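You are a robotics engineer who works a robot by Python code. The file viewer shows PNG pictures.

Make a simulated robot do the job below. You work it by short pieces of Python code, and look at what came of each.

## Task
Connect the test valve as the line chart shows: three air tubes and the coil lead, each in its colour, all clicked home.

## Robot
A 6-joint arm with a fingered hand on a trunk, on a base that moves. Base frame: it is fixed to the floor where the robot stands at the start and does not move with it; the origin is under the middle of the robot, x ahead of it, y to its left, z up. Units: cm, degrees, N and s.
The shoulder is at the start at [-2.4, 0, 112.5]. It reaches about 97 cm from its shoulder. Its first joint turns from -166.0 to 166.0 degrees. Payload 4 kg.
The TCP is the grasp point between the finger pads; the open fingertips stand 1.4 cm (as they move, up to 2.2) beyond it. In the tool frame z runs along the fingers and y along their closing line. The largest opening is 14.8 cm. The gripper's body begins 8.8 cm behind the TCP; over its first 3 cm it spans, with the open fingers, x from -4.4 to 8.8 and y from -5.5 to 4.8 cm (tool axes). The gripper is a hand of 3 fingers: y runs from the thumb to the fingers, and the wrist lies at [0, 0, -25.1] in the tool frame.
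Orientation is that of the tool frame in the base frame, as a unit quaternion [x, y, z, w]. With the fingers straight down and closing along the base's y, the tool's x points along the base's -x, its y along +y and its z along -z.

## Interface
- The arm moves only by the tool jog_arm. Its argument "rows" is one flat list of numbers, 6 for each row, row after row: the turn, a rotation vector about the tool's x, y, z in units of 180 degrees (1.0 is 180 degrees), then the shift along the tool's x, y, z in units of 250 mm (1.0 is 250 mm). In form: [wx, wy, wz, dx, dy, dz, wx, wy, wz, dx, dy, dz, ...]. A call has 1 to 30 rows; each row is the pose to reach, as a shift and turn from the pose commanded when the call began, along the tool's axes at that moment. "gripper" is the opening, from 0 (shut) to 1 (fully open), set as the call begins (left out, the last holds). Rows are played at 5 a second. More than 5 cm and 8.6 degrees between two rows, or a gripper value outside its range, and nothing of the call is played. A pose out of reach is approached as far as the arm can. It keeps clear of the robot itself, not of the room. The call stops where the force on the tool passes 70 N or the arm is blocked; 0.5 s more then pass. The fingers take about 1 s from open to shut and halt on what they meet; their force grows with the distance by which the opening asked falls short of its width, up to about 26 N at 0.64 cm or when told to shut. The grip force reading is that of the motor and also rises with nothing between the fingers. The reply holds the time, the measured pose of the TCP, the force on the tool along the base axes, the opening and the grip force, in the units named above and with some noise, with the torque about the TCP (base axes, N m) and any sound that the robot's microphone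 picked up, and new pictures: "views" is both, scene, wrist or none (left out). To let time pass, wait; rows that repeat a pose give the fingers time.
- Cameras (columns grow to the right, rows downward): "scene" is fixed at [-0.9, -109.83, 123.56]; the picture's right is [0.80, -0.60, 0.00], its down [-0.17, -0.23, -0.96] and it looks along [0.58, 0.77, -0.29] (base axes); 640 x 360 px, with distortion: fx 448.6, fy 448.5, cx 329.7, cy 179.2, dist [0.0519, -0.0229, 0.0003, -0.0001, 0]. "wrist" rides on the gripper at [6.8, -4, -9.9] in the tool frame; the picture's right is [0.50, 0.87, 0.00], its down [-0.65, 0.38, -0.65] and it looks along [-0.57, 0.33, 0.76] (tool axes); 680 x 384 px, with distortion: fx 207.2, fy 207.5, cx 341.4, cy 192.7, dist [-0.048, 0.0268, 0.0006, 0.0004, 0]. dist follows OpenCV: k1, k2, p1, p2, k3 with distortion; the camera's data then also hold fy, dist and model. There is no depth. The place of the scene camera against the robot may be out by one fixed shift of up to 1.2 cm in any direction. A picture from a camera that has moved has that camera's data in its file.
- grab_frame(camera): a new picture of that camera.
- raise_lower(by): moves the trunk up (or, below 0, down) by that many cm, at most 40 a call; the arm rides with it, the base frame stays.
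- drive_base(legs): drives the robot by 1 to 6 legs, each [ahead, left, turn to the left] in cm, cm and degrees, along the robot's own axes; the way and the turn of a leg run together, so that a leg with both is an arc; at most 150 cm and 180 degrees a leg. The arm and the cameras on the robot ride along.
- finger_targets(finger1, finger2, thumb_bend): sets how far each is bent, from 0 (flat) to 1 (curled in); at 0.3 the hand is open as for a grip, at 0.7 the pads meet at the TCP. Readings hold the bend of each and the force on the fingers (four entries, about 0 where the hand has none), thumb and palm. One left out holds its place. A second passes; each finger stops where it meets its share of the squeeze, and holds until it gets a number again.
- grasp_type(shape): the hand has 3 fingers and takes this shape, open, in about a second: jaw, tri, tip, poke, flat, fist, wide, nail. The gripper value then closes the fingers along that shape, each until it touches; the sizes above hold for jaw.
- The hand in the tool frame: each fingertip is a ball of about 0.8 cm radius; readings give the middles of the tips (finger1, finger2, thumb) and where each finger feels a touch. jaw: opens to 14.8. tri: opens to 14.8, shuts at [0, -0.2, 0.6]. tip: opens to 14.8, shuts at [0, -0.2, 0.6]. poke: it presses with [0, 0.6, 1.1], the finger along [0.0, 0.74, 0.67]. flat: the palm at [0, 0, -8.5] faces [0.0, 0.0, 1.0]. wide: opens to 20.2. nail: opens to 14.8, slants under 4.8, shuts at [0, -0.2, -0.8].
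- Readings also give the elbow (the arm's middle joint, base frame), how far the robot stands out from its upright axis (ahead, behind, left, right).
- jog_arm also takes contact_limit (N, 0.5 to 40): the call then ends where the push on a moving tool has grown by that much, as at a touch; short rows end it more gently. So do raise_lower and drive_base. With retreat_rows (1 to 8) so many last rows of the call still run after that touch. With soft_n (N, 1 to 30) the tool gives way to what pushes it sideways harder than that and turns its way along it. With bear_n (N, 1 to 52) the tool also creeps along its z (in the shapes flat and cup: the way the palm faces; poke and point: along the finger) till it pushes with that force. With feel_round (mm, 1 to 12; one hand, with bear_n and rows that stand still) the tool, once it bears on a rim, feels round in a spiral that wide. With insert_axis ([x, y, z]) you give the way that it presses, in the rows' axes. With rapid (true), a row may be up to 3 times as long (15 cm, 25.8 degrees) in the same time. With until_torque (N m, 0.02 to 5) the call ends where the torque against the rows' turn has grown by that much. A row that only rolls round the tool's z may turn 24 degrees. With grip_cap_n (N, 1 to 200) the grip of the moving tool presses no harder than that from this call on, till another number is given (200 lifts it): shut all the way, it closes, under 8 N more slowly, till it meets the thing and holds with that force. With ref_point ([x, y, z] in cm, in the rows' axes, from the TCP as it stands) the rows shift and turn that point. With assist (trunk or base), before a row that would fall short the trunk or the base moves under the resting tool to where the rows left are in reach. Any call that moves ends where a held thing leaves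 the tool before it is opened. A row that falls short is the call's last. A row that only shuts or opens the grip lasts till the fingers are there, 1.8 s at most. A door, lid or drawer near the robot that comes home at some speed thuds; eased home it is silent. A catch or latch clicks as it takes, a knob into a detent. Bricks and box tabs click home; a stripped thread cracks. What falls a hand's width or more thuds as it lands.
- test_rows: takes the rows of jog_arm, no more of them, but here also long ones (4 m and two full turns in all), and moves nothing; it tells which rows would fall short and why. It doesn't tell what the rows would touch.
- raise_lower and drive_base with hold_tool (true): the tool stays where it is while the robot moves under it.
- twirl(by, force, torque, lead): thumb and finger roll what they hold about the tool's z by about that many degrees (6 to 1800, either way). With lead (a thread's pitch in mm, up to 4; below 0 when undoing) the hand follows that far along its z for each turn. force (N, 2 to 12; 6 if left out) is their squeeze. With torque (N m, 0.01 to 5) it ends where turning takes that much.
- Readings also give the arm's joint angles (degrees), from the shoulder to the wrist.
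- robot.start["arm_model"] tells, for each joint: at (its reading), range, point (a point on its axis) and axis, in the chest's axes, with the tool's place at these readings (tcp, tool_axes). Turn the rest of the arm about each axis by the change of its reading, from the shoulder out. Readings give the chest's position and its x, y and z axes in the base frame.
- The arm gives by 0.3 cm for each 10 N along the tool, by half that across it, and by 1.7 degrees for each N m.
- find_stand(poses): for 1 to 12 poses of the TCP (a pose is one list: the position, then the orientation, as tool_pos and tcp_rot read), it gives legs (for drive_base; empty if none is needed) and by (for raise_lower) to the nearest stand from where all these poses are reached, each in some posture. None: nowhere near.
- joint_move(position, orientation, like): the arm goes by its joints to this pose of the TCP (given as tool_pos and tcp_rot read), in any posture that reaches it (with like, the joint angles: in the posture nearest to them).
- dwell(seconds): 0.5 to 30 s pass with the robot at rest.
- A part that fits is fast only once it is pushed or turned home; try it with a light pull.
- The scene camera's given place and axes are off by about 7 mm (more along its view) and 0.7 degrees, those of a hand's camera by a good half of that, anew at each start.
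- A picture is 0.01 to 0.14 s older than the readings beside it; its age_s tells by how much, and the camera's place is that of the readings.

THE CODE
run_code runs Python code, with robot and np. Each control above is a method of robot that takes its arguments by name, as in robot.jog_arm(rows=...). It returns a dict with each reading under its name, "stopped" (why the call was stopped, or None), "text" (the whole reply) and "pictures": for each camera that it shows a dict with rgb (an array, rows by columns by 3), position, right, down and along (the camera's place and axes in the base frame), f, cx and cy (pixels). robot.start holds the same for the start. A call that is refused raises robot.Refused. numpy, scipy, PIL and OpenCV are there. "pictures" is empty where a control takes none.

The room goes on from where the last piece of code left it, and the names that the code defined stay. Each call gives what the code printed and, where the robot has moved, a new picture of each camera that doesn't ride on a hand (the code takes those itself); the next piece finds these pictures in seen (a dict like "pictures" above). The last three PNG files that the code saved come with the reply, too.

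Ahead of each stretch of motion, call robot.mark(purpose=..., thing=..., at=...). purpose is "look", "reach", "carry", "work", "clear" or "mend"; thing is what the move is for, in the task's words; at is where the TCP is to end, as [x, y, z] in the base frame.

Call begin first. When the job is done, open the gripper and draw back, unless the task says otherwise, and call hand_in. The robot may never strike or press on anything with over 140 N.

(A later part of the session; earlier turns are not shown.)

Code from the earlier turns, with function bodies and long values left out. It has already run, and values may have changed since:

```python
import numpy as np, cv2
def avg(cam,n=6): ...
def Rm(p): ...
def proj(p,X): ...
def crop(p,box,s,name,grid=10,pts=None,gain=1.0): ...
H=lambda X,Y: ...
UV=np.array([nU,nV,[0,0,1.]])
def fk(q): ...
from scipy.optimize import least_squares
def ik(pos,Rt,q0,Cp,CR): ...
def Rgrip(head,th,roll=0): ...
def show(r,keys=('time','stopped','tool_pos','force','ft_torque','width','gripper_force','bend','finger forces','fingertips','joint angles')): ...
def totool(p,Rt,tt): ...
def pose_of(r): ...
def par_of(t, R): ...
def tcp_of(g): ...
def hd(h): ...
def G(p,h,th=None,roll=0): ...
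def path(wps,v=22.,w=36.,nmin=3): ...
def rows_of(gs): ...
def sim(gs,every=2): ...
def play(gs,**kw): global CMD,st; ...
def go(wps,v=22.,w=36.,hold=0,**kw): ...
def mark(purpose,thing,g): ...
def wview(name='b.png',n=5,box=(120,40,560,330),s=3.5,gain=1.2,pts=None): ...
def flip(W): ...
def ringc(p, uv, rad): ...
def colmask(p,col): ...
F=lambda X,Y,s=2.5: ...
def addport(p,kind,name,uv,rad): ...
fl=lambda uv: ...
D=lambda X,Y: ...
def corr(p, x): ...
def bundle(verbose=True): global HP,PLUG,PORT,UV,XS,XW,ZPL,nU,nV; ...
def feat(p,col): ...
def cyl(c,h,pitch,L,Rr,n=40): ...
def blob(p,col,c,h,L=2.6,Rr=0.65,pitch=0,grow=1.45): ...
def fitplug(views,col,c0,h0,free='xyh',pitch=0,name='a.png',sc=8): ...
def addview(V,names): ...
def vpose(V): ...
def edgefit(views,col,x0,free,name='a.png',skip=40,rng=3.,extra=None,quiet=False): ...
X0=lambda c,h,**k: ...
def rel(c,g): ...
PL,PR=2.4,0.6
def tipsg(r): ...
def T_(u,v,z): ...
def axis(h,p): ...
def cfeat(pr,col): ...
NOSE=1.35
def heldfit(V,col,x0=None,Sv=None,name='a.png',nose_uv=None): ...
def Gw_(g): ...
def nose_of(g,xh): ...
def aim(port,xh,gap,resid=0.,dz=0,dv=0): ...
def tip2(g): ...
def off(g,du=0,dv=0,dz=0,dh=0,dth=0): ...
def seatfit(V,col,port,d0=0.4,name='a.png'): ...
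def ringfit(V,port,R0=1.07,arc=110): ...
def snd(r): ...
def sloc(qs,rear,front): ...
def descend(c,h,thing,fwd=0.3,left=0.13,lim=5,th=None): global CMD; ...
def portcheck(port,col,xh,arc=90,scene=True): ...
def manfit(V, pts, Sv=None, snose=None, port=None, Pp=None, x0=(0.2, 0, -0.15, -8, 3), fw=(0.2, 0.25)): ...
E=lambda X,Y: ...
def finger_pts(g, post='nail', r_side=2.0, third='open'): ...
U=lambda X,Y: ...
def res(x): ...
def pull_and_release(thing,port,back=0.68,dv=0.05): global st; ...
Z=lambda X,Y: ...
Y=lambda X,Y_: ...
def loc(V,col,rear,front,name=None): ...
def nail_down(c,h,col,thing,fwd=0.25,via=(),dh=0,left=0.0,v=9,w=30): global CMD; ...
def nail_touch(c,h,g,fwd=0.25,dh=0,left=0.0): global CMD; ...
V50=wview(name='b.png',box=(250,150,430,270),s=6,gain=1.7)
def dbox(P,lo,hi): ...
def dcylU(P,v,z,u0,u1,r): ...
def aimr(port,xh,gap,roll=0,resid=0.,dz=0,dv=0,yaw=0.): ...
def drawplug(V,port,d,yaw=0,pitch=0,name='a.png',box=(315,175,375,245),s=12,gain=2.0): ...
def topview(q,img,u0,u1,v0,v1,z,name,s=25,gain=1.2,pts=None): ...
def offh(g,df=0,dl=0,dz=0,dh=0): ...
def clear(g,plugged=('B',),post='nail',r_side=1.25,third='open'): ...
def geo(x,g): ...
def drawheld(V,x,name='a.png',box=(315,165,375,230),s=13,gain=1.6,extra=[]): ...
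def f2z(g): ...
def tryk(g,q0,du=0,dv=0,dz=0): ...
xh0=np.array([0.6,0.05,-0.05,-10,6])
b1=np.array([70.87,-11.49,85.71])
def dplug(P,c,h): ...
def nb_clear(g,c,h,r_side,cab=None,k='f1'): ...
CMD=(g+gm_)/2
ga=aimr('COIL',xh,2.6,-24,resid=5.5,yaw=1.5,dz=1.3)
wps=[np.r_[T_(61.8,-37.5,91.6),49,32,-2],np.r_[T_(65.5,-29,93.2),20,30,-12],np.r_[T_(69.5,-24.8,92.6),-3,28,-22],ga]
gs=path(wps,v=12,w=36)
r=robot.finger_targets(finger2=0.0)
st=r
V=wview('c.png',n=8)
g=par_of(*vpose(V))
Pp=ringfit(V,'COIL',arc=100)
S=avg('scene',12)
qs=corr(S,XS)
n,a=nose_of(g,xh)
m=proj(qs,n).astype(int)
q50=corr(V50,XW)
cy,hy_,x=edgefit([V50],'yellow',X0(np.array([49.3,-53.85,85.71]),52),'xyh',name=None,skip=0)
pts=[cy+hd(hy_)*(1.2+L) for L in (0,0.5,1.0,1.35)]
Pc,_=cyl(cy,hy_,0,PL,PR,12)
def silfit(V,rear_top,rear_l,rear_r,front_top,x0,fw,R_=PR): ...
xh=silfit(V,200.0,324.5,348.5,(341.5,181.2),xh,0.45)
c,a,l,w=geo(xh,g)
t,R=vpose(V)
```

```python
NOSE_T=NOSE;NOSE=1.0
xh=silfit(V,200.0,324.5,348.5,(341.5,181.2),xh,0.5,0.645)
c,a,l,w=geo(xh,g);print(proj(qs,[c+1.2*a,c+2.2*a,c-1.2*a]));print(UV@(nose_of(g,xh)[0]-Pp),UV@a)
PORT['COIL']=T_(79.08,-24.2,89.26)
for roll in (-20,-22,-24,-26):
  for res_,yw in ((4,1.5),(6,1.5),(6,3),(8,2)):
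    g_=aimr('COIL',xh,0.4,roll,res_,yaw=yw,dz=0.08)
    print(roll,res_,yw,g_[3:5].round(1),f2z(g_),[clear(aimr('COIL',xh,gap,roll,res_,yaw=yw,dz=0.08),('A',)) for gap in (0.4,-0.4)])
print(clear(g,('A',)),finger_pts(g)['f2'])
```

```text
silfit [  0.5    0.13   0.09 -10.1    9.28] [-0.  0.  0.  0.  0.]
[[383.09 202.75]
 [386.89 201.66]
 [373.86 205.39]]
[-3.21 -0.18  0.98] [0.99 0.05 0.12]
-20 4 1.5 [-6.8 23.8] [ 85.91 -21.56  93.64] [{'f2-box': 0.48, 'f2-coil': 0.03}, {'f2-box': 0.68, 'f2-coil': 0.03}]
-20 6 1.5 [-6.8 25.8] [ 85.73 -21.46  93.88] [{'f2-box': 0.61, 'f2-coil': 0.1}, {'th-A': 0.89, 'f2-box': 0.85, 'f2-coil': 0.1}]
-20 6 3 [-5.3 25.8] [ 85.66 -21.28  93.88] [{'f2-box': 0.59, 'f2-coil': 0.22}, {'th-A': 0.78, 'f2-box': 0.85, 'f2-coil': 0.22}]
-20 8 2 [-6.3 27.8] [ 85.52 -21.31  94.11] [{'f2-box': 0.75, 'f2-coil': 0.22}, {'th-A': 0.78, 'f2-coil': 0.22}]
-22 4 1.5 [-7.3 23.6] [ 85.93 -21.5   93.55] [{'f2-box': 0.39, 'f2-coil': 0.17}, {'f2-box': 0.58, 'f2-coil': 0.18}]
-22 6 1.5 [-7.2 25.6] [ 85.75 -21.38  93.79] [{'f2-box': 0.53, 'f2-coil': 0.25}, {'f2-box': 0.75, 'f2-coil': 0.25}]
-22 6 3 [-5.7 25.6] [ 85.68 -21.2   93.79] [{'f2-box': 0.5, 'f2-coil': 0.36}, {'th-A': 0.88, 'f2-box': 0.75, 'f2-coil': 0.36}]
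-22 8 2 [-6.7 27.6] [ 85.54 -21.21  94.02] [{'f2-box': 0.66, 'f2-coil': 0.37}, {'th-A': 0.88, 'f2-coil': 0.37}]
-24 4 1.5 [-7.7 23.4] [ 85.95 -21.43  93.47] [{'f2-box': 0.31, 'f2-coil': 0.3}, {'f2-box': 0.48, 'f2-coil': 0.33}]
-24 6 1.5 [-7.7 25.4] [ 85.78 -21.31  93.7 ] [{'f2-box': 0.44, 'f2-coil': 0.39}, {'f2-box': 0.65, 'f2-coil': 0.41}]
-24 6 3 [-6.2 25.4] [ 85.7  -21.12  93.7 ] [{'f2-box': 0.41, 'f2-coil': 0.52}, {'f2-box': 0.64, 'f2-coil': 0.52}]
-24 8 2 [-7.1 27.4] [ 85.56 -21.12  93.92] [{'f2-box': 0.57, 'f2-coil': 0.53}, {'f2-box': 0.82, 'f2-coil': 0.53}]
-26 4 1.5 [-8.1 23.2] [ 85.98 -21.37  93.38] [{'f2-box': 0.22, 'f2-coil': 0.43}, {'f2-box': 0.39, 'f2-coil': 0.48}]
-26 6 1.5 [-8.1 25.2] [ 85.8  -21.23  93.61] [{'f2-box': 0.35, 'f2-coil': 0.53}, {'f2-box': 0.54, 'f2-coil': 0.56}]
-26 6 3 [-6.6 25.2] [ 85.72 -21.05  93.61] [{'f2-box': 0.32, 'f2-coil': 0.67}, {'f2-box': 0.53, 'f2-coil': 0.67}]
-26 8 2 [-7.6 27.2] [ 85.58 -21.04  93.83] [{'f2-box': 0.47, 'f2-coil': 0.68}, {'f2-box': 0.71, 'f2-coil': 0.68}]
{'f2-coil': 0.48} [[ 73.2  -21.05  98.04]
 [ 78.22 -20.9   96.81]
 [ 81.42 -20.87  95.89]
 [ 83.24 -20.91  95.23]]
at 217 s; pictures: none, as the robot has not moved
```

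```python
offs=CMD[:3]-g[:3];print(offs)
g1=aimr('COIL',xh,0.3,-22.5,resid=6,yaw=1.5,dz=0.1);g1[:3]+=offs*0.7
gm=aimr('COIL',xh,1.3,-23,resid=7,yaw=2,dz=0.6);gm[:3]+=offs*0.7
mark('carry','yellow lead plug',g1)
r=go([gm,g1],v=3.5,w=15);print(tipsg(r),r['bend'])
V=wview('c.png',n=8);g=par_of(*vpose(V));Pp=ringfit(V,'COIL',arc=70)
n,a=nose_of(g,xh);print(g,UV@(n-Pp),UV@a)
crop(V,(315,165,365,228),16,'a.png',gain=1.6,grid=5,pts=proj(corr(V,XW),[Pp,n]))
```

```text
[0.23 0.09 0.23]
cmd [ 67.72 -42.69  89.32  -7.35  25.54 -22.5 ] meas [ 67.56 -42.75  89.28  -7.42  25.66 -22.76]
time: 219.3 | stopped: None | force: [-0.3, 0.3, 1.0] | ft_torque: [0.03, -0.04, -0.01] | finger forces: [15.5, 0.6, 0.1, 0.0, 15.0, 0.1] | fingertips: [[0.91, 1.02, -1.04], [-9.22, 5.22, -0.89], [0.0, -1.01, -1.14]] | joint angles: [-16.3, 24.6, 0.0, 65.7, -34.3, 56.6, -42.1]
{'touch': [[0.68, 0.43, -0.74], [-8.42, 5.11, -0.92], [0.26, -0.58, -0.87]], "joints allow a turn about the tool's z of": [210.0, -130.0]}
[[ 0.23  1.34  0.43]
 [-0.01 -0.87  0.39]] [0.73, 0.09, 0.99]
COIL ring at [-24.22  89.27] was [-24.2   89.26] rms 0.014 22
[ 67.57 -42.84  89.17  -7.39  25.56 -22.7 ] [-0.27 -0.06  0.11] [0.99 0.03 0.11]
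at 219 s; pictures: scene, c.png, a.png
```

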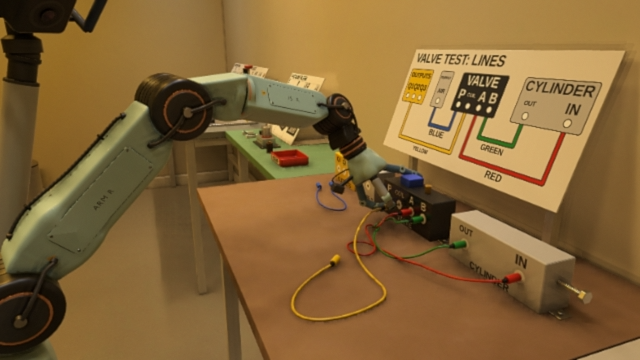

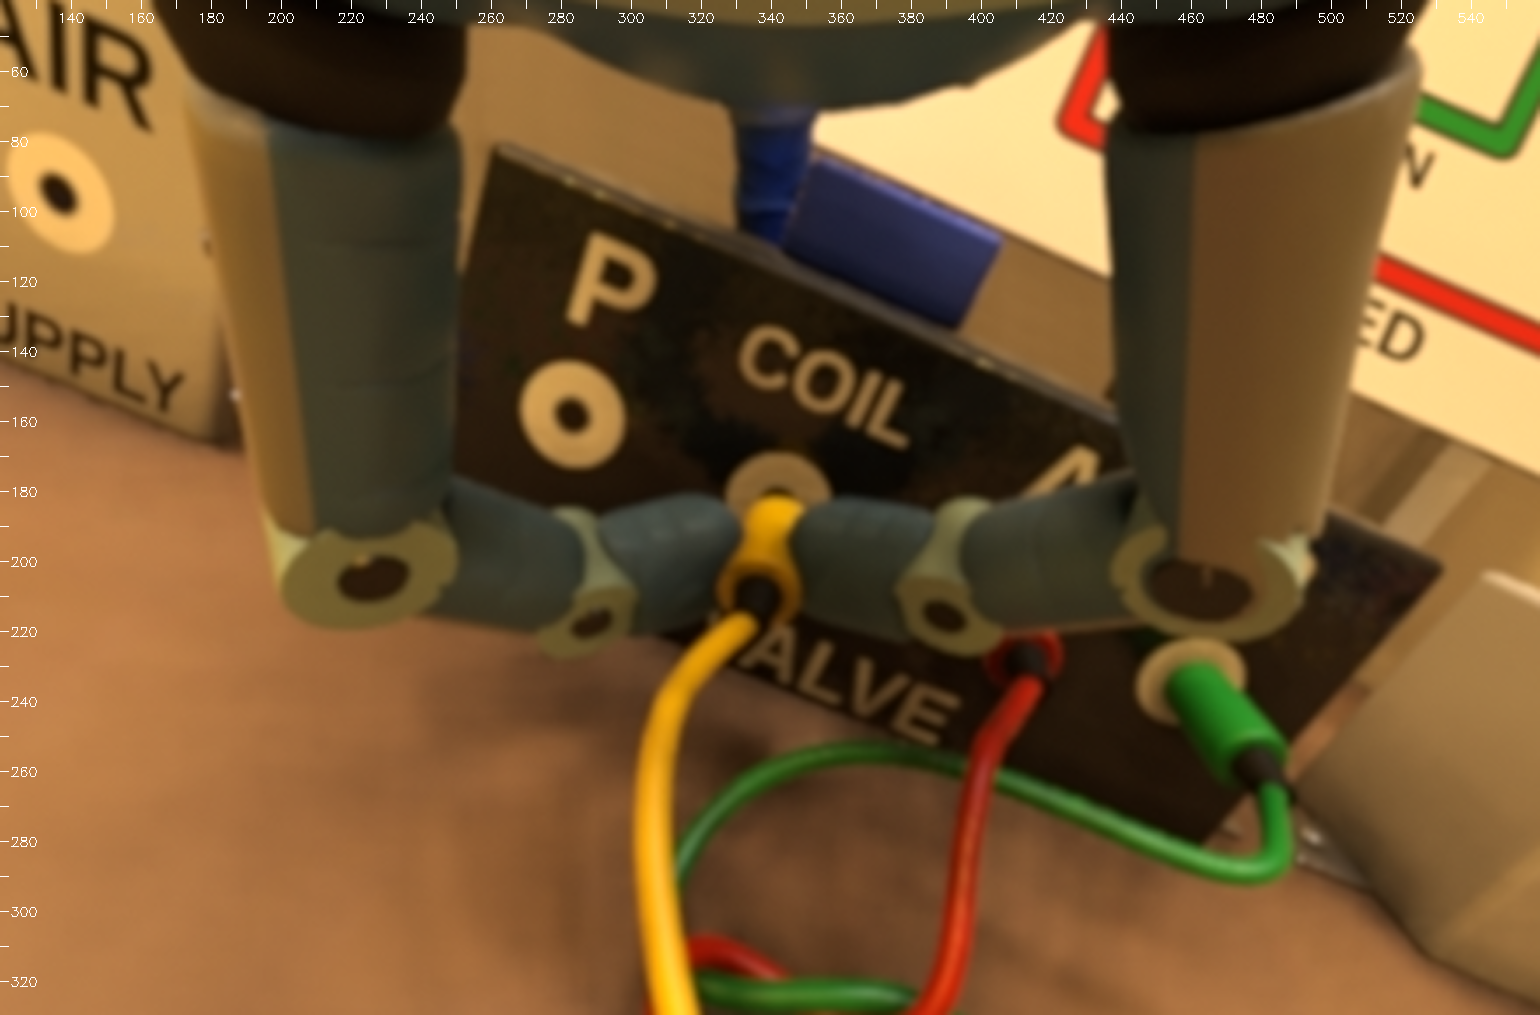

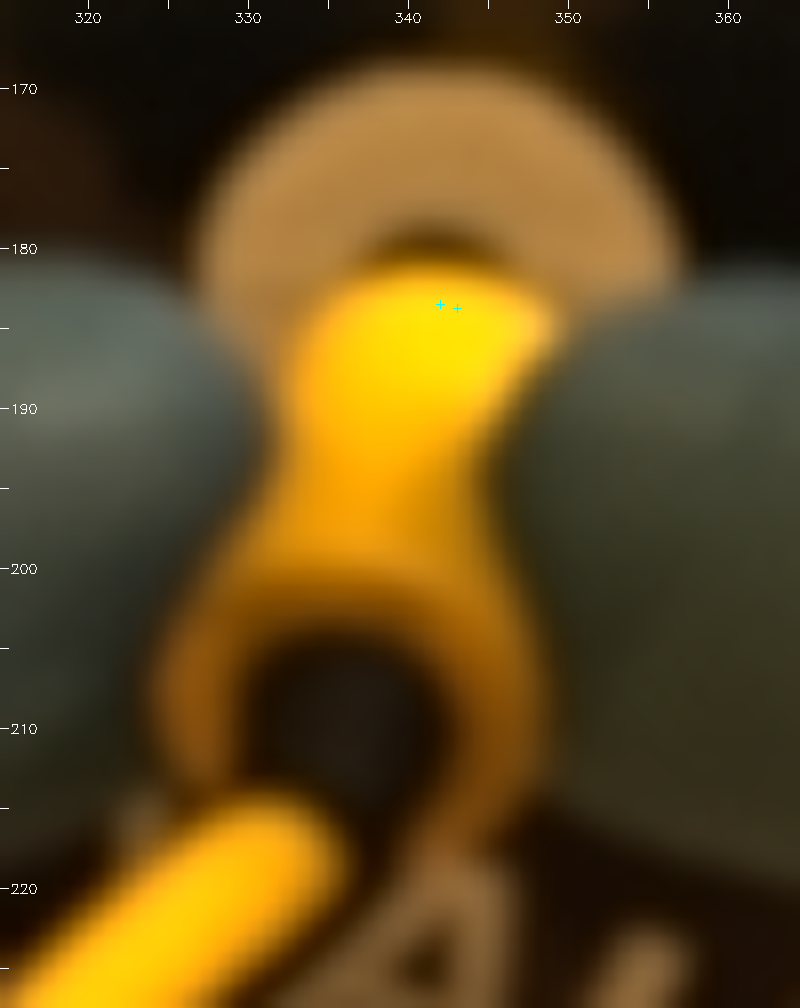

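```python
g0=CMD.copy()
seq=[(0.15,0.04,-0.02,0,0),(0.4,0.05,-0.02,0,0),(0.62,0.06,0.03,0,-0.5),(0.85,0.08,0.14,-0.7,-1.5),(1.08,0.11,0.22,-1.6,-2.5),(1.3,0.14,0.25,-2.5,-3.3),(1.5,0.16,0.26,-3.2,-4),(1.7,0.17,0.26,-3.5,-4.3),(1.88,0.17,0.26,-3.5,-4.3)]
gs=[off(g0,*s[:4])+[0,0,0,0,0,s[4]] for s in seq]
print([clear(g_-np.r_[CMD[:3]-g[:3],0,0,0],('A',)) for g_ in gs[::2]])
mark('work','yellow lead plug into valve socket COIL',gs[-1])
r=play(gs,contact_limit=18);print(snd(r),'F uvz',UV@np.array(r['force']));print(tipsg(r))
V=wview('c.png');g=par_of(*vpose(V));Pp=ringfit(V,'COIL',arc=60);PORT['COIL']=Pp;print(g,UV@(g[:3]-Pp))
drawplug(V,'COIL',0.0,gain=1.6)
```

```text
[{'f2-box': 0.62, 'f2-coil': 0.25}, {'f2-box': 0.77, 'f2-coil': 0.33}, {'th-box': 0.89, 'f2-coil': 0.43}, {'f1-box': 0.64, 'th-box': 0.5, 'f2-coil': 0.51}, {'f1-box': 0.25, 'th-box': 0.13, 'f2-coil': 0.58}]
cmd [ 69.58 -43.    89.58 -10.85  25.54 -26.8 ] meas [ 69.   -43.01  89.53 -11.07  25.46 -27.2 ]
time: 221.6 | stopped: None | force: [-14.4, 3.1, 0.5] | ft_torque: [-0.02, -0.02, -0.04] | finger forces: [15.6, 0.0, 0.1, 0.1, 15.5, 0.1] | fingertips: [[1.45, 0.54, -1.01], [-9.22, 5.22, -0.89], [0.0, -1.17, -1.01]] | joint angles: [-17.9, 30.4, 0.0, 56.2, -38.9, 64.2, -39.7]
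{'touch': [[1.23, -0.01, -0.6], None, [0.4, -0.78, -0.61]], "joints allow a turn about the tool's z of": [210.0, -130.0]}
[] F uvz [-14.72  -0.61   0.5 ]
[[-0.35  1.19  0.03]
 [-0.01 -1.01  0.24]]
COIL ring at [-24.17  89.34] was [-24.2   89.26] rms 0.044 17
[ 69.1  -43.06  89.55 -11.02  25.2  -27.19] [-1.39 -0.2   0.21]
at 222 s; pictures: scene, c.png, a.png
```

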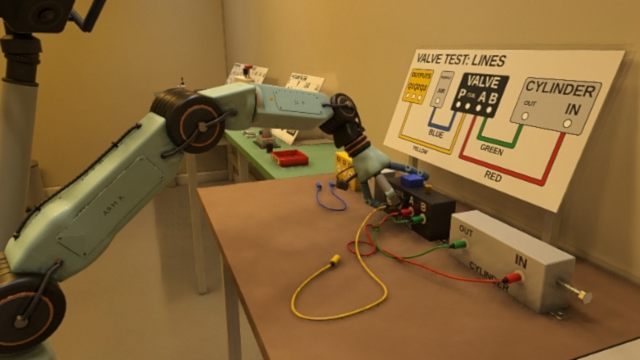

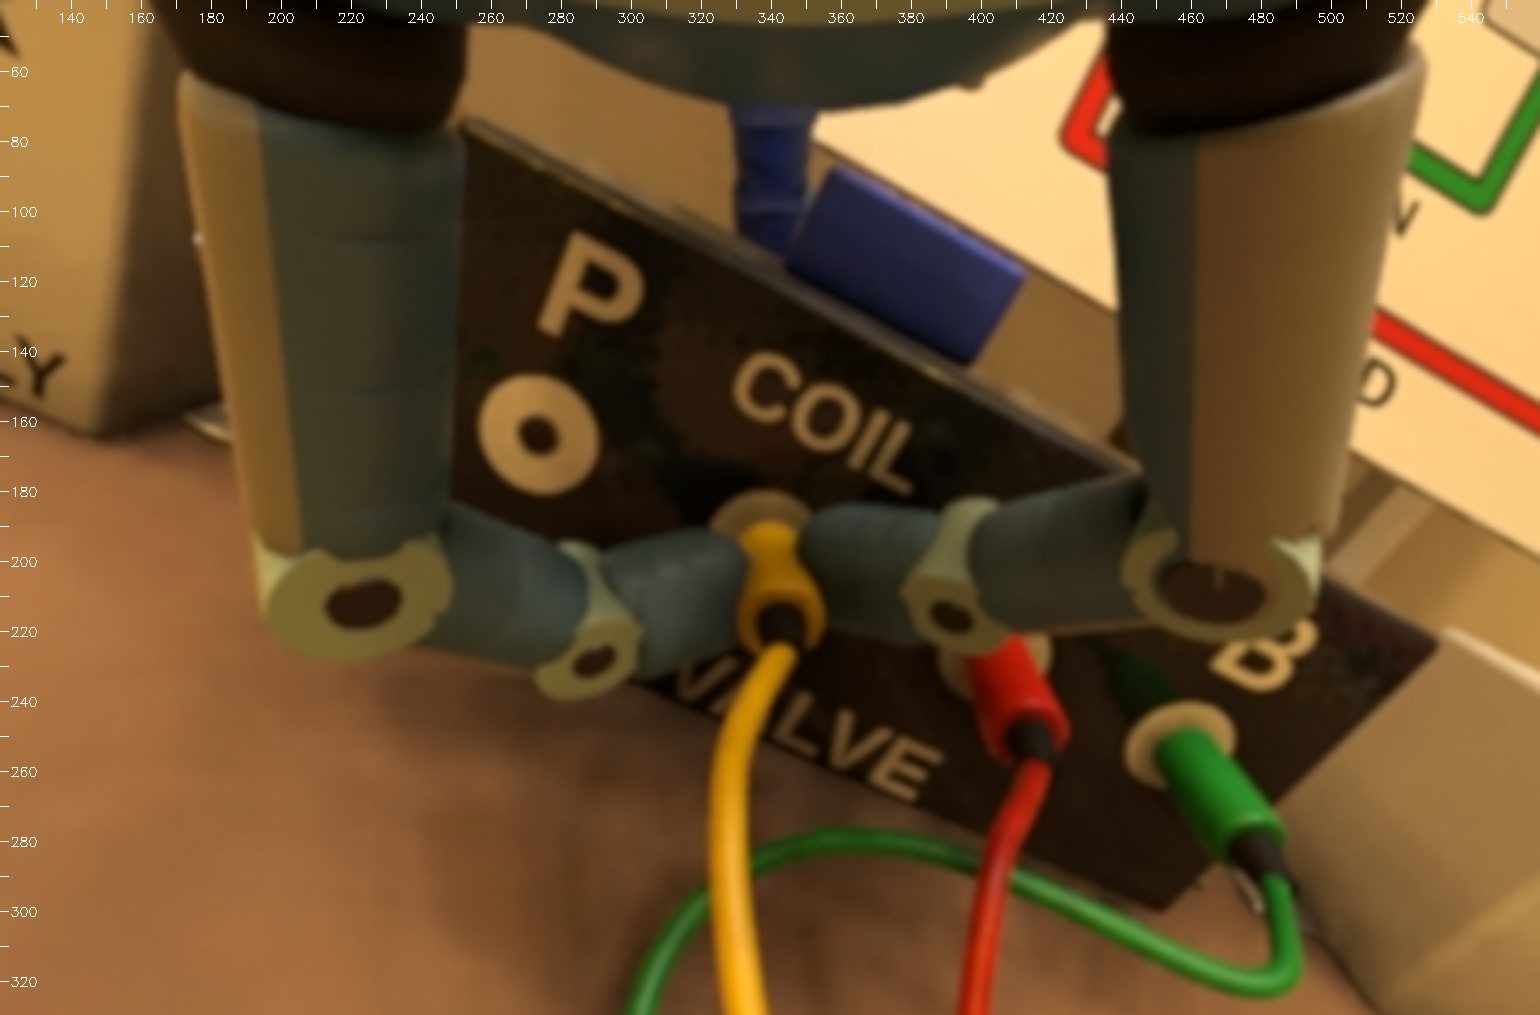

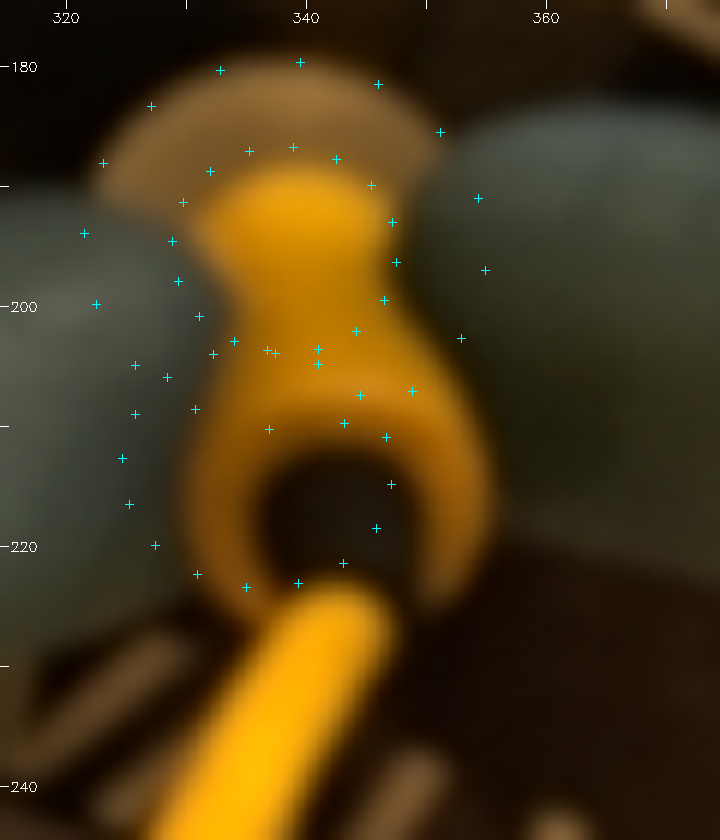

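```python
g0=CMD.copy()
seq=[(0.0,0.13,-0.06,-1),(0.04,0.26,-0.12,-2),(0.16,0.33,-0.14,-2.7),(0.3,0.35,-0.14,-3),(0.42,0.35,-0.14,-3)]
gs=[off(g0,*s) for s in seq]
r=play(gs,contact_limit=8);print(snd(r),'F uvz',UV@np.array(r['force']));print(tipsg(r))
V=wview('c.png');g=par_of(*vpose(V));Pp=ringfit(V,'COIL',arc=60);PORT['COIL']=Pp;print(g,UV@(g[:3]-Pp))
PR_T=PR;PR=0.645;drawplug(V,'COIL',0.0,gain=1.6);PR=PR_T
```

```text
cmd [ 70.07 -42.77  89.44 -13.85  25.54 -26.8 ] meas [ 69.62 -42.8   89.48 -13.86  24.94 -26.97]
time: 222.8 | stopped: None | force: [-10.0, 0.2, 2.2] | ft_torque: [-0.01, -0.02, 0.01] | finger forces: [14.8, 0.0, 0.0, 0.0, 16.7, 0.0] | fingertips: [[1.4, 0.41, -1.02], [-9.22, 5.22, -0.89], [0.0, -1.17, -1.01]] | joint angles: [-18.3, 33.3, 0.0, 50.9, -38.8, 68.1, -38.5]
{'touch': [[1.15, -0.08, -0.6], None, [0.4, -0.92, -0.56]], "joints allow a turn about the tool's z of": [210.0, -130.0], 'heard': 'snap'}
['heard: snap'] F uvz [-9.73 -2.31  2.2 ]
[[-0.38  1.06  0.02]
 [-0.01 -1.01  0.24]]
COIL ring at [-24.23  89.32] was [-24.17  89.34] rms 0.063 17
[ 69.71 -43.07  89.41 -13.79  24.87 -26.99] [-0.8  -0.    0.09]
at 223 s; pictures: scene, c.png, a.png
```

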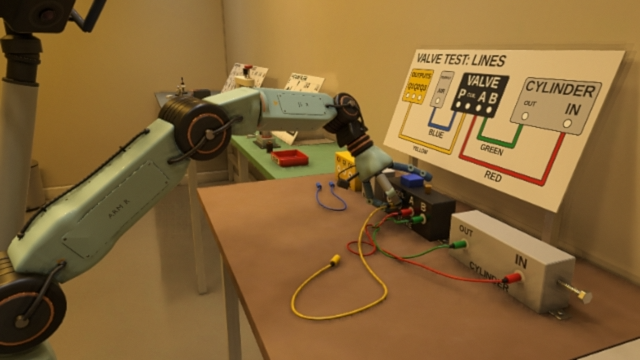

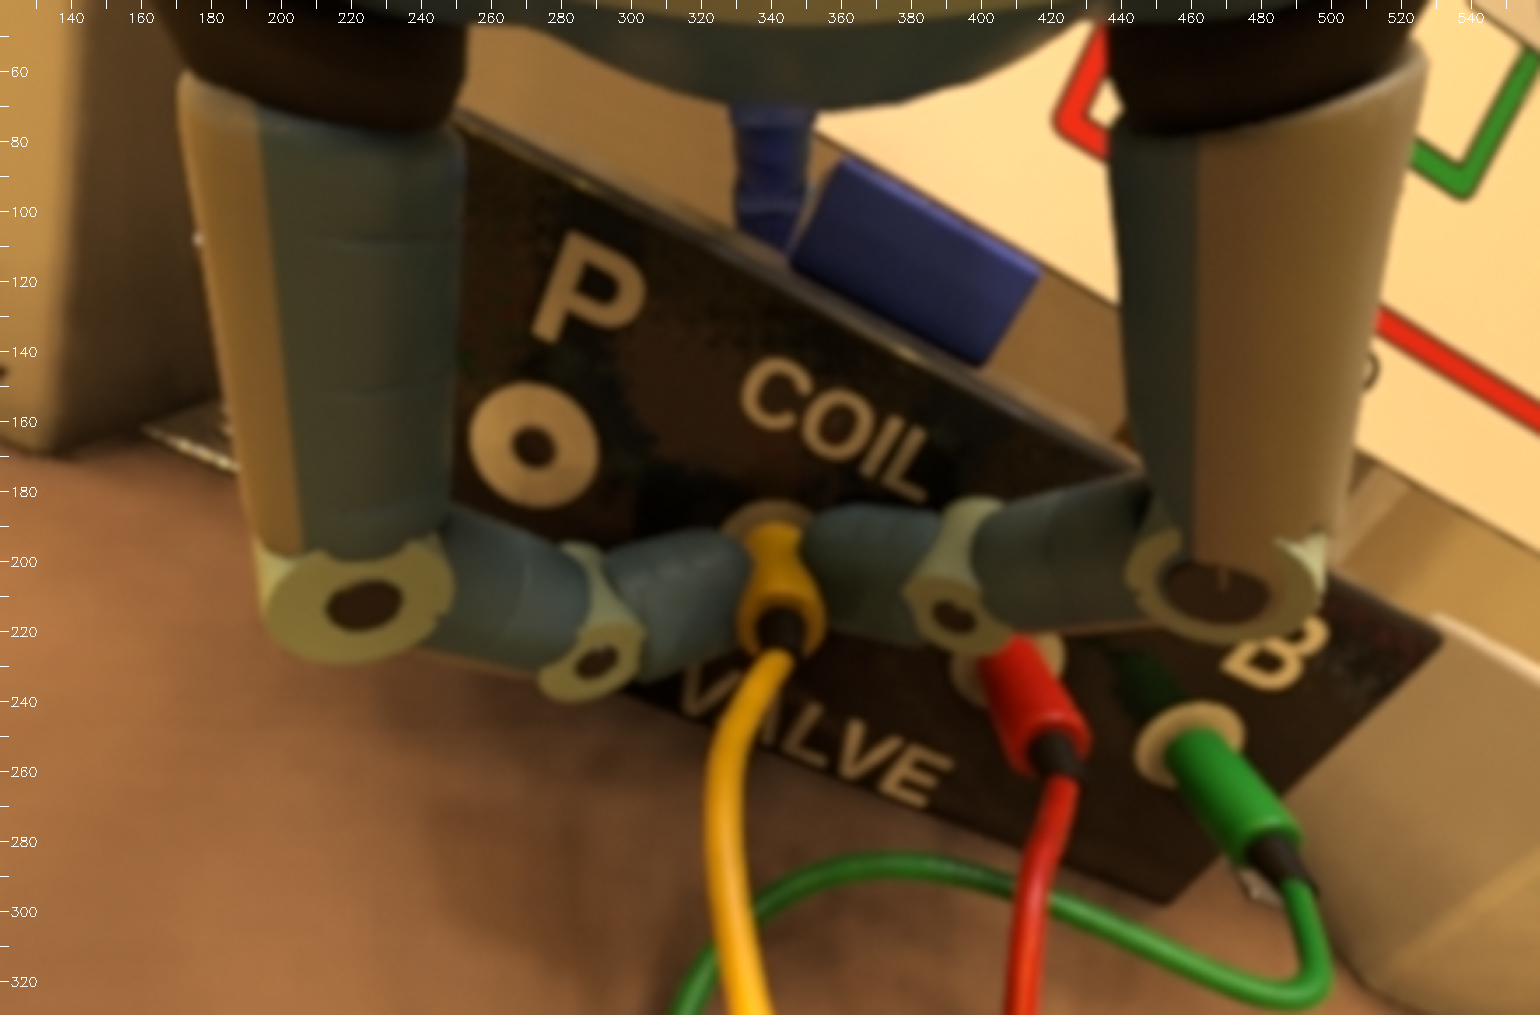

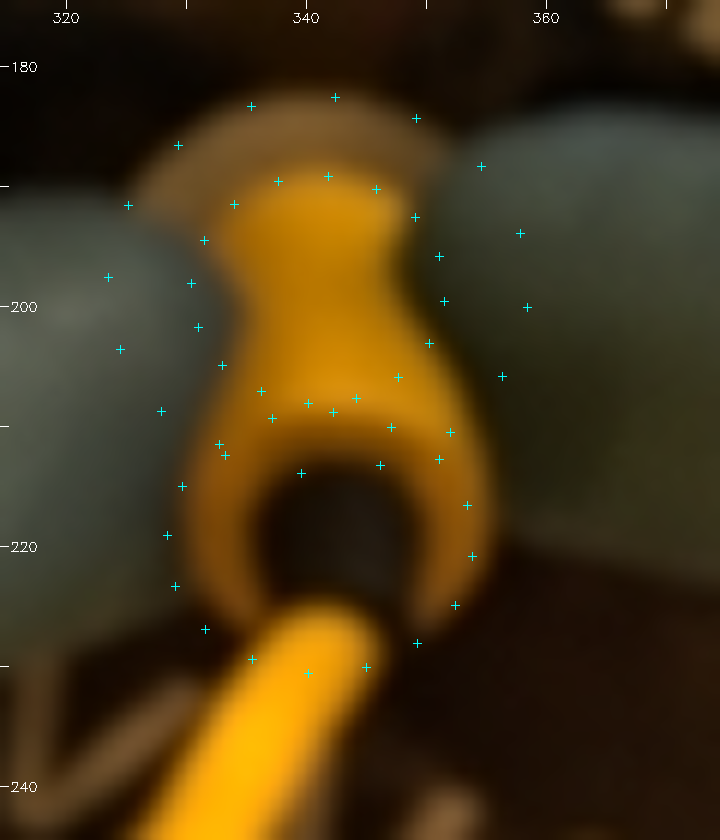

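```python
g0=CMD.copy();gs=[off(g0,-0.8*f,-0.12*f,0.1*f) for f in (0.35,0.65,0.85,1,1)]
mark('work','yellow lead plug in COIL, light pull',gs[-1]);r=play(gs);print(snd(r),'pull F uvz',UV@np.array(r['force']),r['bend'])
mark('clear','yellow lead plug in COIL',off(g0,-6,0,4))
r=robot.finger_targets(finger1=0.6,thumb_bend=0.64);st=r;show(r,('time','bend','finger forces','fingertips','force'))
if r['bend'][0]>0.66:
    r=robot.finger_targets(finger1=0.6);st=r;show(r,('time','bend','finger forces','fingertips','force'))
V=wview('c.png');g=par_of(*vpose(V));Pp=ringfit(V,'COIL',arc=90);PORT['COIL']=Pp;print(g,UV@(g[:3]-Pp))
PR=0.645;drawplug(V,'COIL',0.0,gain=1.6);PR=PR_T
S=avg('scene',10);qs=corr(S,XS);topview(qs,S['rgb'],40,82,-72,16,85.35,'b.png',s=16)
```

```text
cmd [ 69.27 -42.68  89.54 -13.85  25.54 -26.8 ] meas [ 69.26 -42.92  89.37 -13.67  25.03 -27.04]
time: 224.0 | stopped: None | force: [5.1, -3.4, -0.4] | ft_torque: [-0.02, 0.04, 0.04] | finger forces: [16.6, 0.0, 0.1, 0.1, 15.6, 0.1] | fingertips: [[1.23, 0.7, -1.01], [-9.22, 5.22, -0.89], [-0.02, -1.11, -1.22]] | joint angles: [-18.4, 32.0, 0.0, 53.4, -39.2, 67.1, -37.7]
{'touch': [[1.05, 0.12, -0.57], None, [0.43, -0.67, -0.69]], "joints allow a turn about the tool's z of": [210.0, -130.0]}
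[] pull F uvz [ 5.79 -2.01 -0.4 ] [0.72, 0.09, 1.0]
time: 225.3 | bend: [0.68, 0.0, 0.64] | finger forces: [0.0, 0.0, 0.0, 0.0, 0.0, 0.1] | fingertips: [[1.59, 0.83, -0.36], [-9.84, 5.61, -1.43], [0.01, -2.15, 0.65]] | force: [0.4, 0.1, 0.3]
{'mean force': [1.54, -0.52, 0.11]}
time: 226.2 | bend: [0.6, 0.0, 0.64] | finger forces: [0.0, 0.0, 0.0, 0.1, 0.0, 0.1] | fingertips: [[2.22, 1.32, 0.65], [-9.84, 5.61, -1.43], [-0.08, -2.06, 0.59]] | force: [1.0, -0.7, 0.3]
{'mean force': [0.34, 0.3, 0.0]}
COIL ring at [-24.22  89.35] was [-24.23  89.32] rms 0.008 23
[ 69.12 -42.92  89.44 -13.72  24.86 -26.97] [-1.41 -0.02  0.08]
at 226 s; pictures: scene, c.png, a.png, b.png
```

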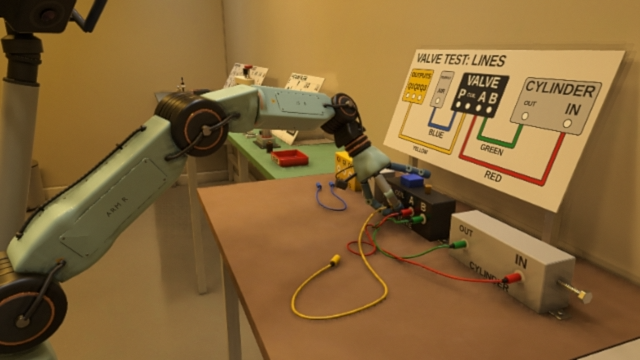

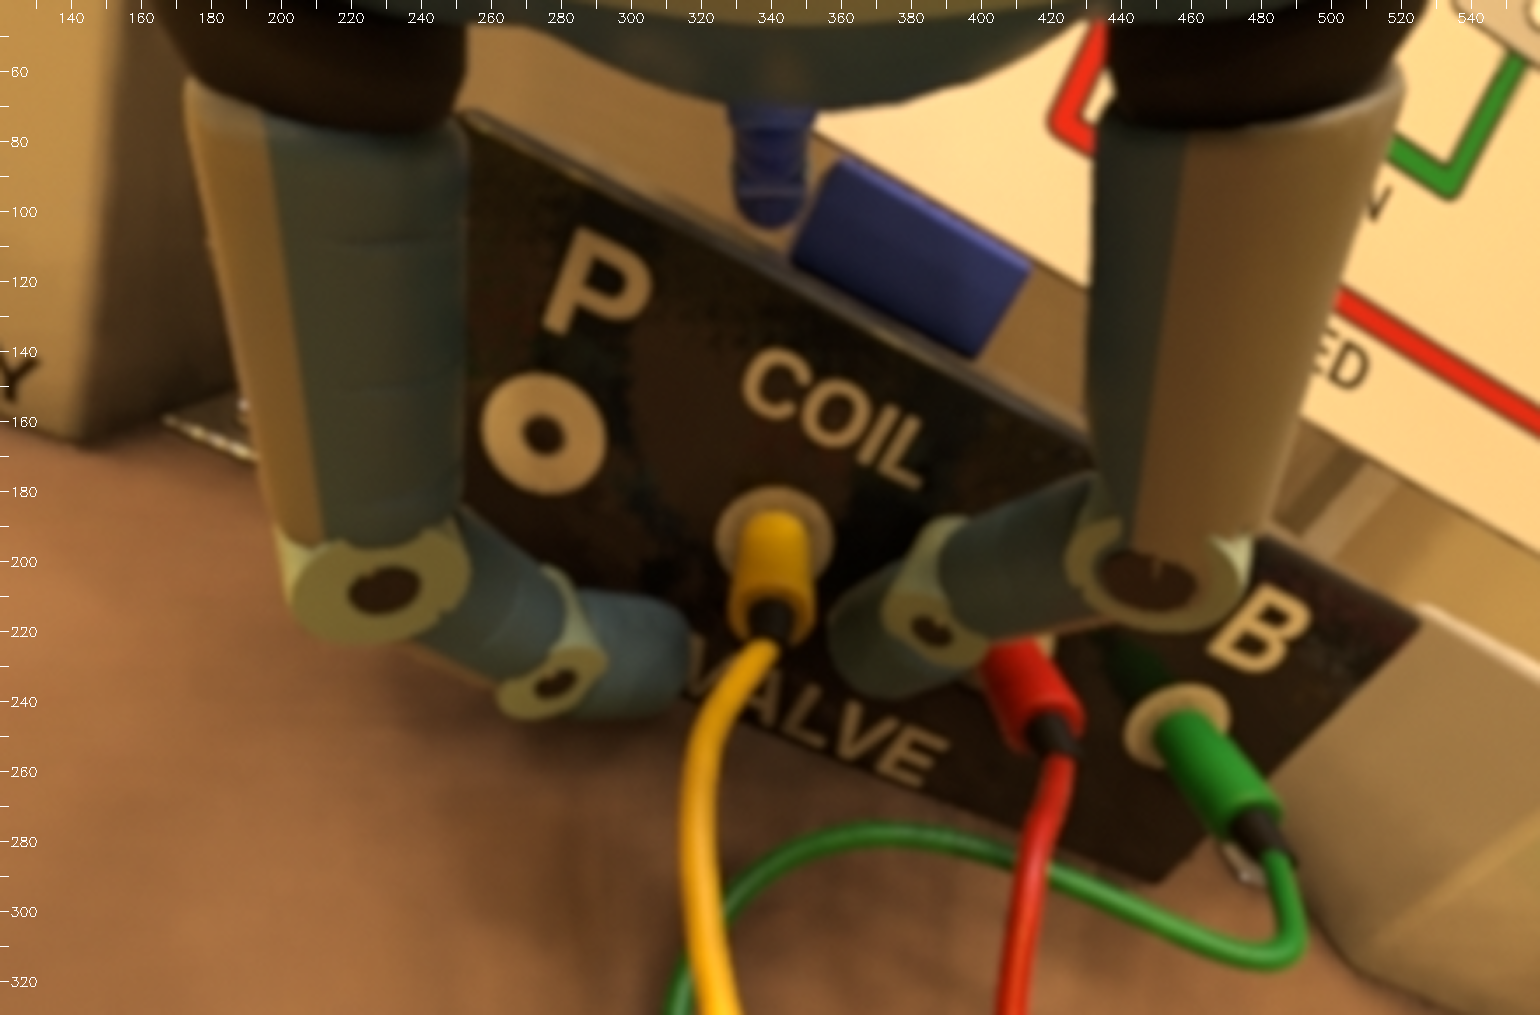

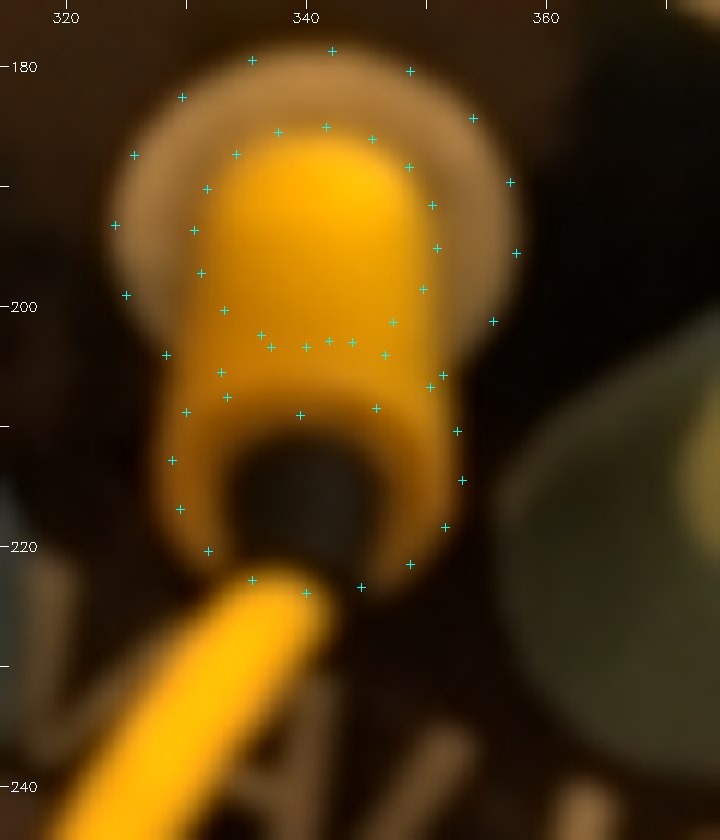

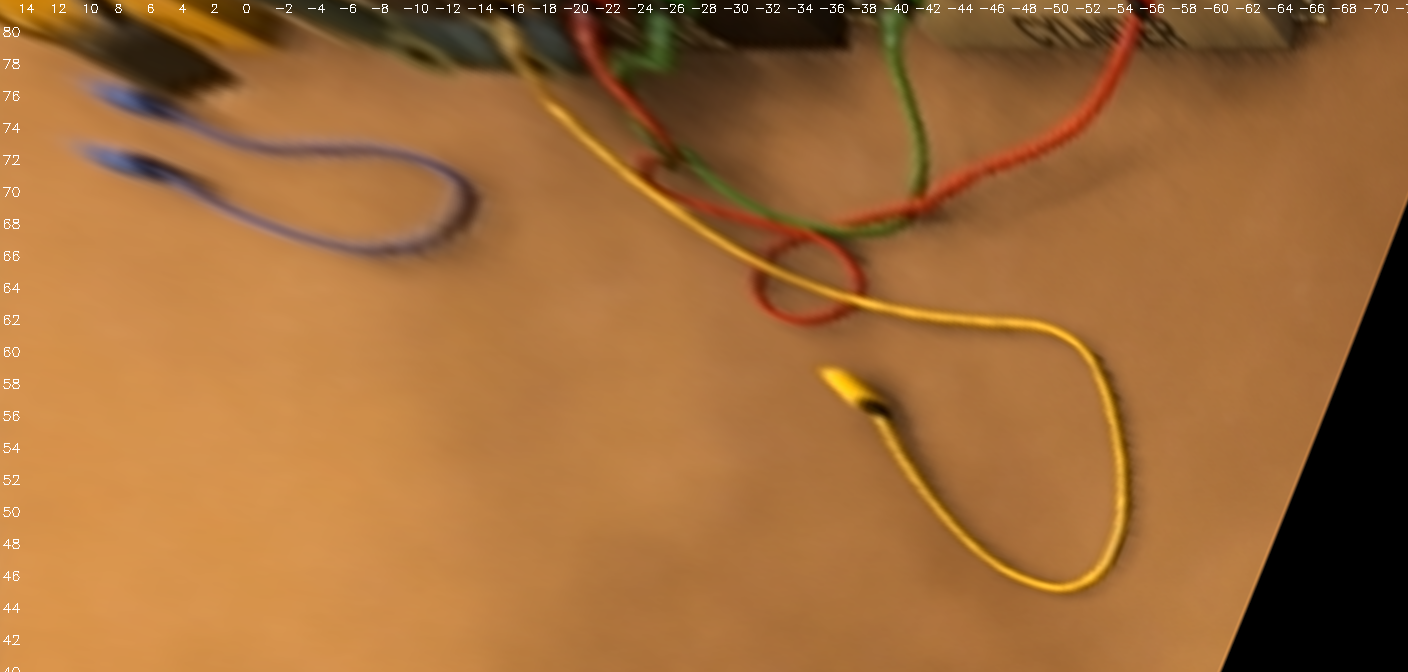

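```python
NOSE=NOSE_T
cp0=np.array(st['chest position']);cr0=np.array(st['chest axes']).T;print(UV@cp0)
crop(S,(320,245,355,280),22,'a.png',gain=1.2)
cy1,hy1=sloc(qs,(333.3,263),(336.5,257));print(cy1,hy1,UV@cy1)
for du,dv in [(0,0),(0,8),(0,12),(0,16),(2,12),(0,20)]:
    print((du,dv),'b1',tryk(G(b1,53),[-20,50,0,50,30,70,-130],du,dv)[0],'Q2',*tryk(aimr('Q2',xh0,-1.35,0),[-25,50,0,40,-20,60,-50],du,dv),'y1',tryk(G(cy1,25),[10,20,0,110,50,60,-150],du,dv)[0],'P',tryk(aimr('P',xh0,-1.35,-12),[-5,30,0,60,-20,60,-50],du,dv)[0])
```

```text
[  3.85 -33.15  87.82]
[ 45.86 -51.34  85.71] 38.6597253037296 [ 57.26 -38.21  85.71]
(0, 0) b1 [ -27.   39.    0.   46.   17.   59. -107.] Q2 [-34.  54.   0.  12. -18.  74. -37.] 1.13 y1 [  21.   -0.    0.  111.   45.   48. -147.] P [-16.  29.   0.  55. -21.  61. -49.]
(0, 8) b1 [ -20.   31.    0.   59.   22.   56. -117.] Q2 [-28.  45.   0.  27. -15.  71. -41.] 0.0 y1 [  32.    5.    0.  105.   47.   56. -155.] P [ -8.  25.   0.  61. -16.  56. -57.]
(0, 12) b1 [ -16.   29.    0.   64.   25.   56. -122.] Q2 [-25.  37.   0.  40. -13.  65. -43.] 0.0 y1 [  36.    8.    0.  101.   47.   59. -158.] P [ -4.  24.   0.  62. -13.  55. -62.]
(0, 16) b1 [ -12.   27.    0.   67.   28.   57. -127.] Q2 [-21.  33.   0.  48. -11.  61. -47.] 0.0 y1 [  40.   12.    0.   96.   47.   63. -160.] P [  0.  24.   0.  63.  -9.  54. -67.]
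(2, 12) b1 [ -17.   25.    0.   70.   26.   53. -123.] Q2 [-25.  32.   0.  50. -14.  60. -41.] 0.0 y1 [  38.    6.    0.  104.   47.   59. -161.] P [ -4.  21.   0.  69. -13.  52. -61.]
(0, 20) b1 [  -8.   25.    0.   69.   30.   58. -132.] Q2 [-17.  30.   0.  53.  -8.  58. -50.] 0.0 y1 [  44.   16.    0.   91.   46.   66. -162.] P [  5.  24.   0.  63.  -6.  53. -72.]
at 226 s; pictures: a.png
```

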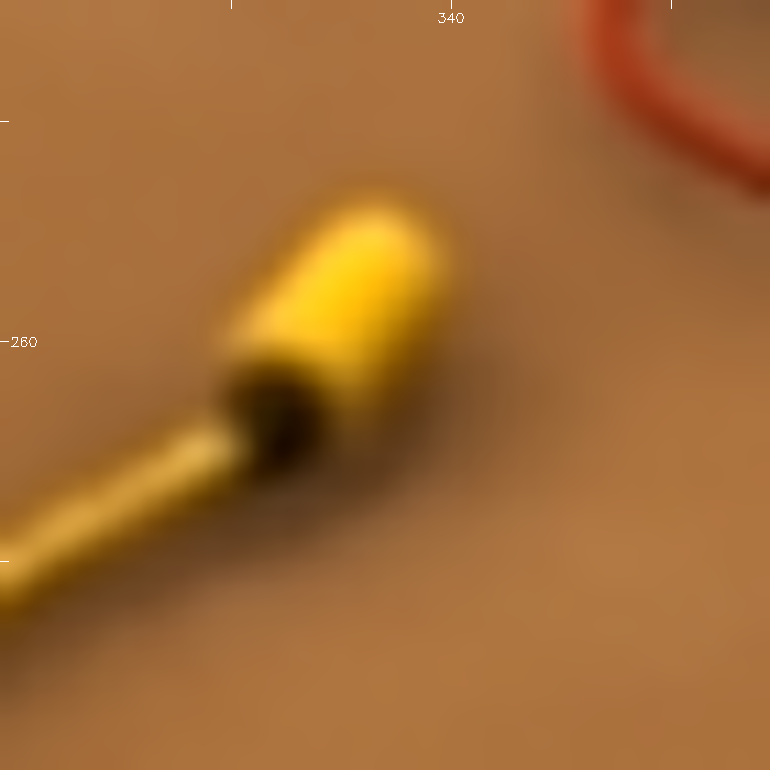

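```python
wps=[off(CMD,-0.5,1.0,2.2),np.r_[T_(73,-20,94),8,30,-8]]
gs=path(wps,v=12,w=38);print([clear(g_,('A','COIL'),'std',2.4) for g_ in gs[:5]])
r=play(gs)
c,h=b1.copy(),68.;hb=55.
hov=G(c-0.9*hd(hb),hb);hov[2]=89.8
mark('reach','blue tube plug',hov)
r=robot.drive_base(legs=[[0.2,12,0]]);st=r;show(r,('time','stopped','tool_pos','robot x, y, heading','chest position'))
CMD=par_of(*pose_of(r));print(CMD,UV@CMD[:3])
mid=(CMD+hov)/2;mid[2]=93.3;mid[5]=0
gs=path([mid,hov],v=14,w=38);sim(gs,3);print([clear(g_,()) for g_ in gs[::3]])
r=play(gs,gripper=2.3/14.8);show(r,('width','bend','shape'))
V=wview('c.png',box=(160,100,520,384),s=4)
```

```text
[{'f1-box': 0.41, 'th-box': 0.36, 'th-A': 0.85, 'th-COIL': 0.82, 'f2-coil': 0.75}, {'f1-box': 0.54, 'f1-COIL': 0.73, 'th-box': 0.5, 'th-COIL': 0.64}, {}, {}, {}]
cmd [ 65.66 -37.65  94.     8.    30.    -8.  ] meas [ 65.57 -37.89  93.7    7.7   29.58  -8.06]
time: 228.5 | stopped: None | force: [0.8, -0.4, -1.0] | ft_torque: [0.01, 0.01, 0.01] | finger forces: [0.1, 0.0, 0.0, 0.0, 0.0, 0.0] | fingertips: [[2.22, 1.32, 0.65], [-9.79, 5.72, -1.53], [-0.08, -2.06, 0.59]] | joint angles: [-13.0, 14.6, 0.0, 73.4, -7.1, 48.0, -68.4]
{"joints allow a turn about the tool's z of": [240.0, -100.0]}
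time: 230.0 | stopped: None | tool_pos: [69.55, -26.08, 93.34] | robot x, y, heading: [2.53, -22.88, -13.7] | chest position: [-1.68, -21.65, 87.81]
[ 68.55 -26.16  93.69   7.67  29.55  -8.16] [72.92 -8.15 93.69]
0 [ 68.6 -26.   93.7   8.1  29.6  -7.9] [-13.  15.   0.  73.  -7.  48. -69.] 0.0
3 [ 69.1 -21.6  93.5  23.1  30.3  -1.3] [-12.  17.   0.  69.  11.  52. -91.] 0.0
6 [ 70.  -15.   91.7  45.5  31.5   0. ] [ -14.   24.    0.   62.   22.   60. -114.] 0.0
9 [ 70.4 -12.2  89.8  55.   32.    0. ] [ -16.   27.    0.   59.   25.   63. -122.] 0.0
[{}, {}, {}, {}]
cmd [ 70.35 -12.23  89.8   55.    32.     0.  ] meas [ 70.28 -12.44  89.84  54.98  31.95   0.  ]
time: 232.4 | stopped: None | force: [-0.3, 1.0, -0.3] | ft_torque: [0.02, 0.01, -0.01] | finger forces: [0.0, 0.0, 0.1, 0.0, 0.0, 0.0] | fingertips: [[1.55, 0.96, -0.78], [-1.7, 1.03, -0.78], [-0.03, -2.07, -0.82]] | joint angles: [-15.4, 27.2, 0.0, 59.1, 24.7, 62.6, -122.3]
{"joints allow a turn about the tool's z of": [290.0, -50.0]}
width: 2.52 | bend: [0.7, 0.69, 0.56] | shape: nail
{"joints allow a turn about the tool's z of": [290.0, -50.0]}
at 232 s; pictures: scene, c.png
```

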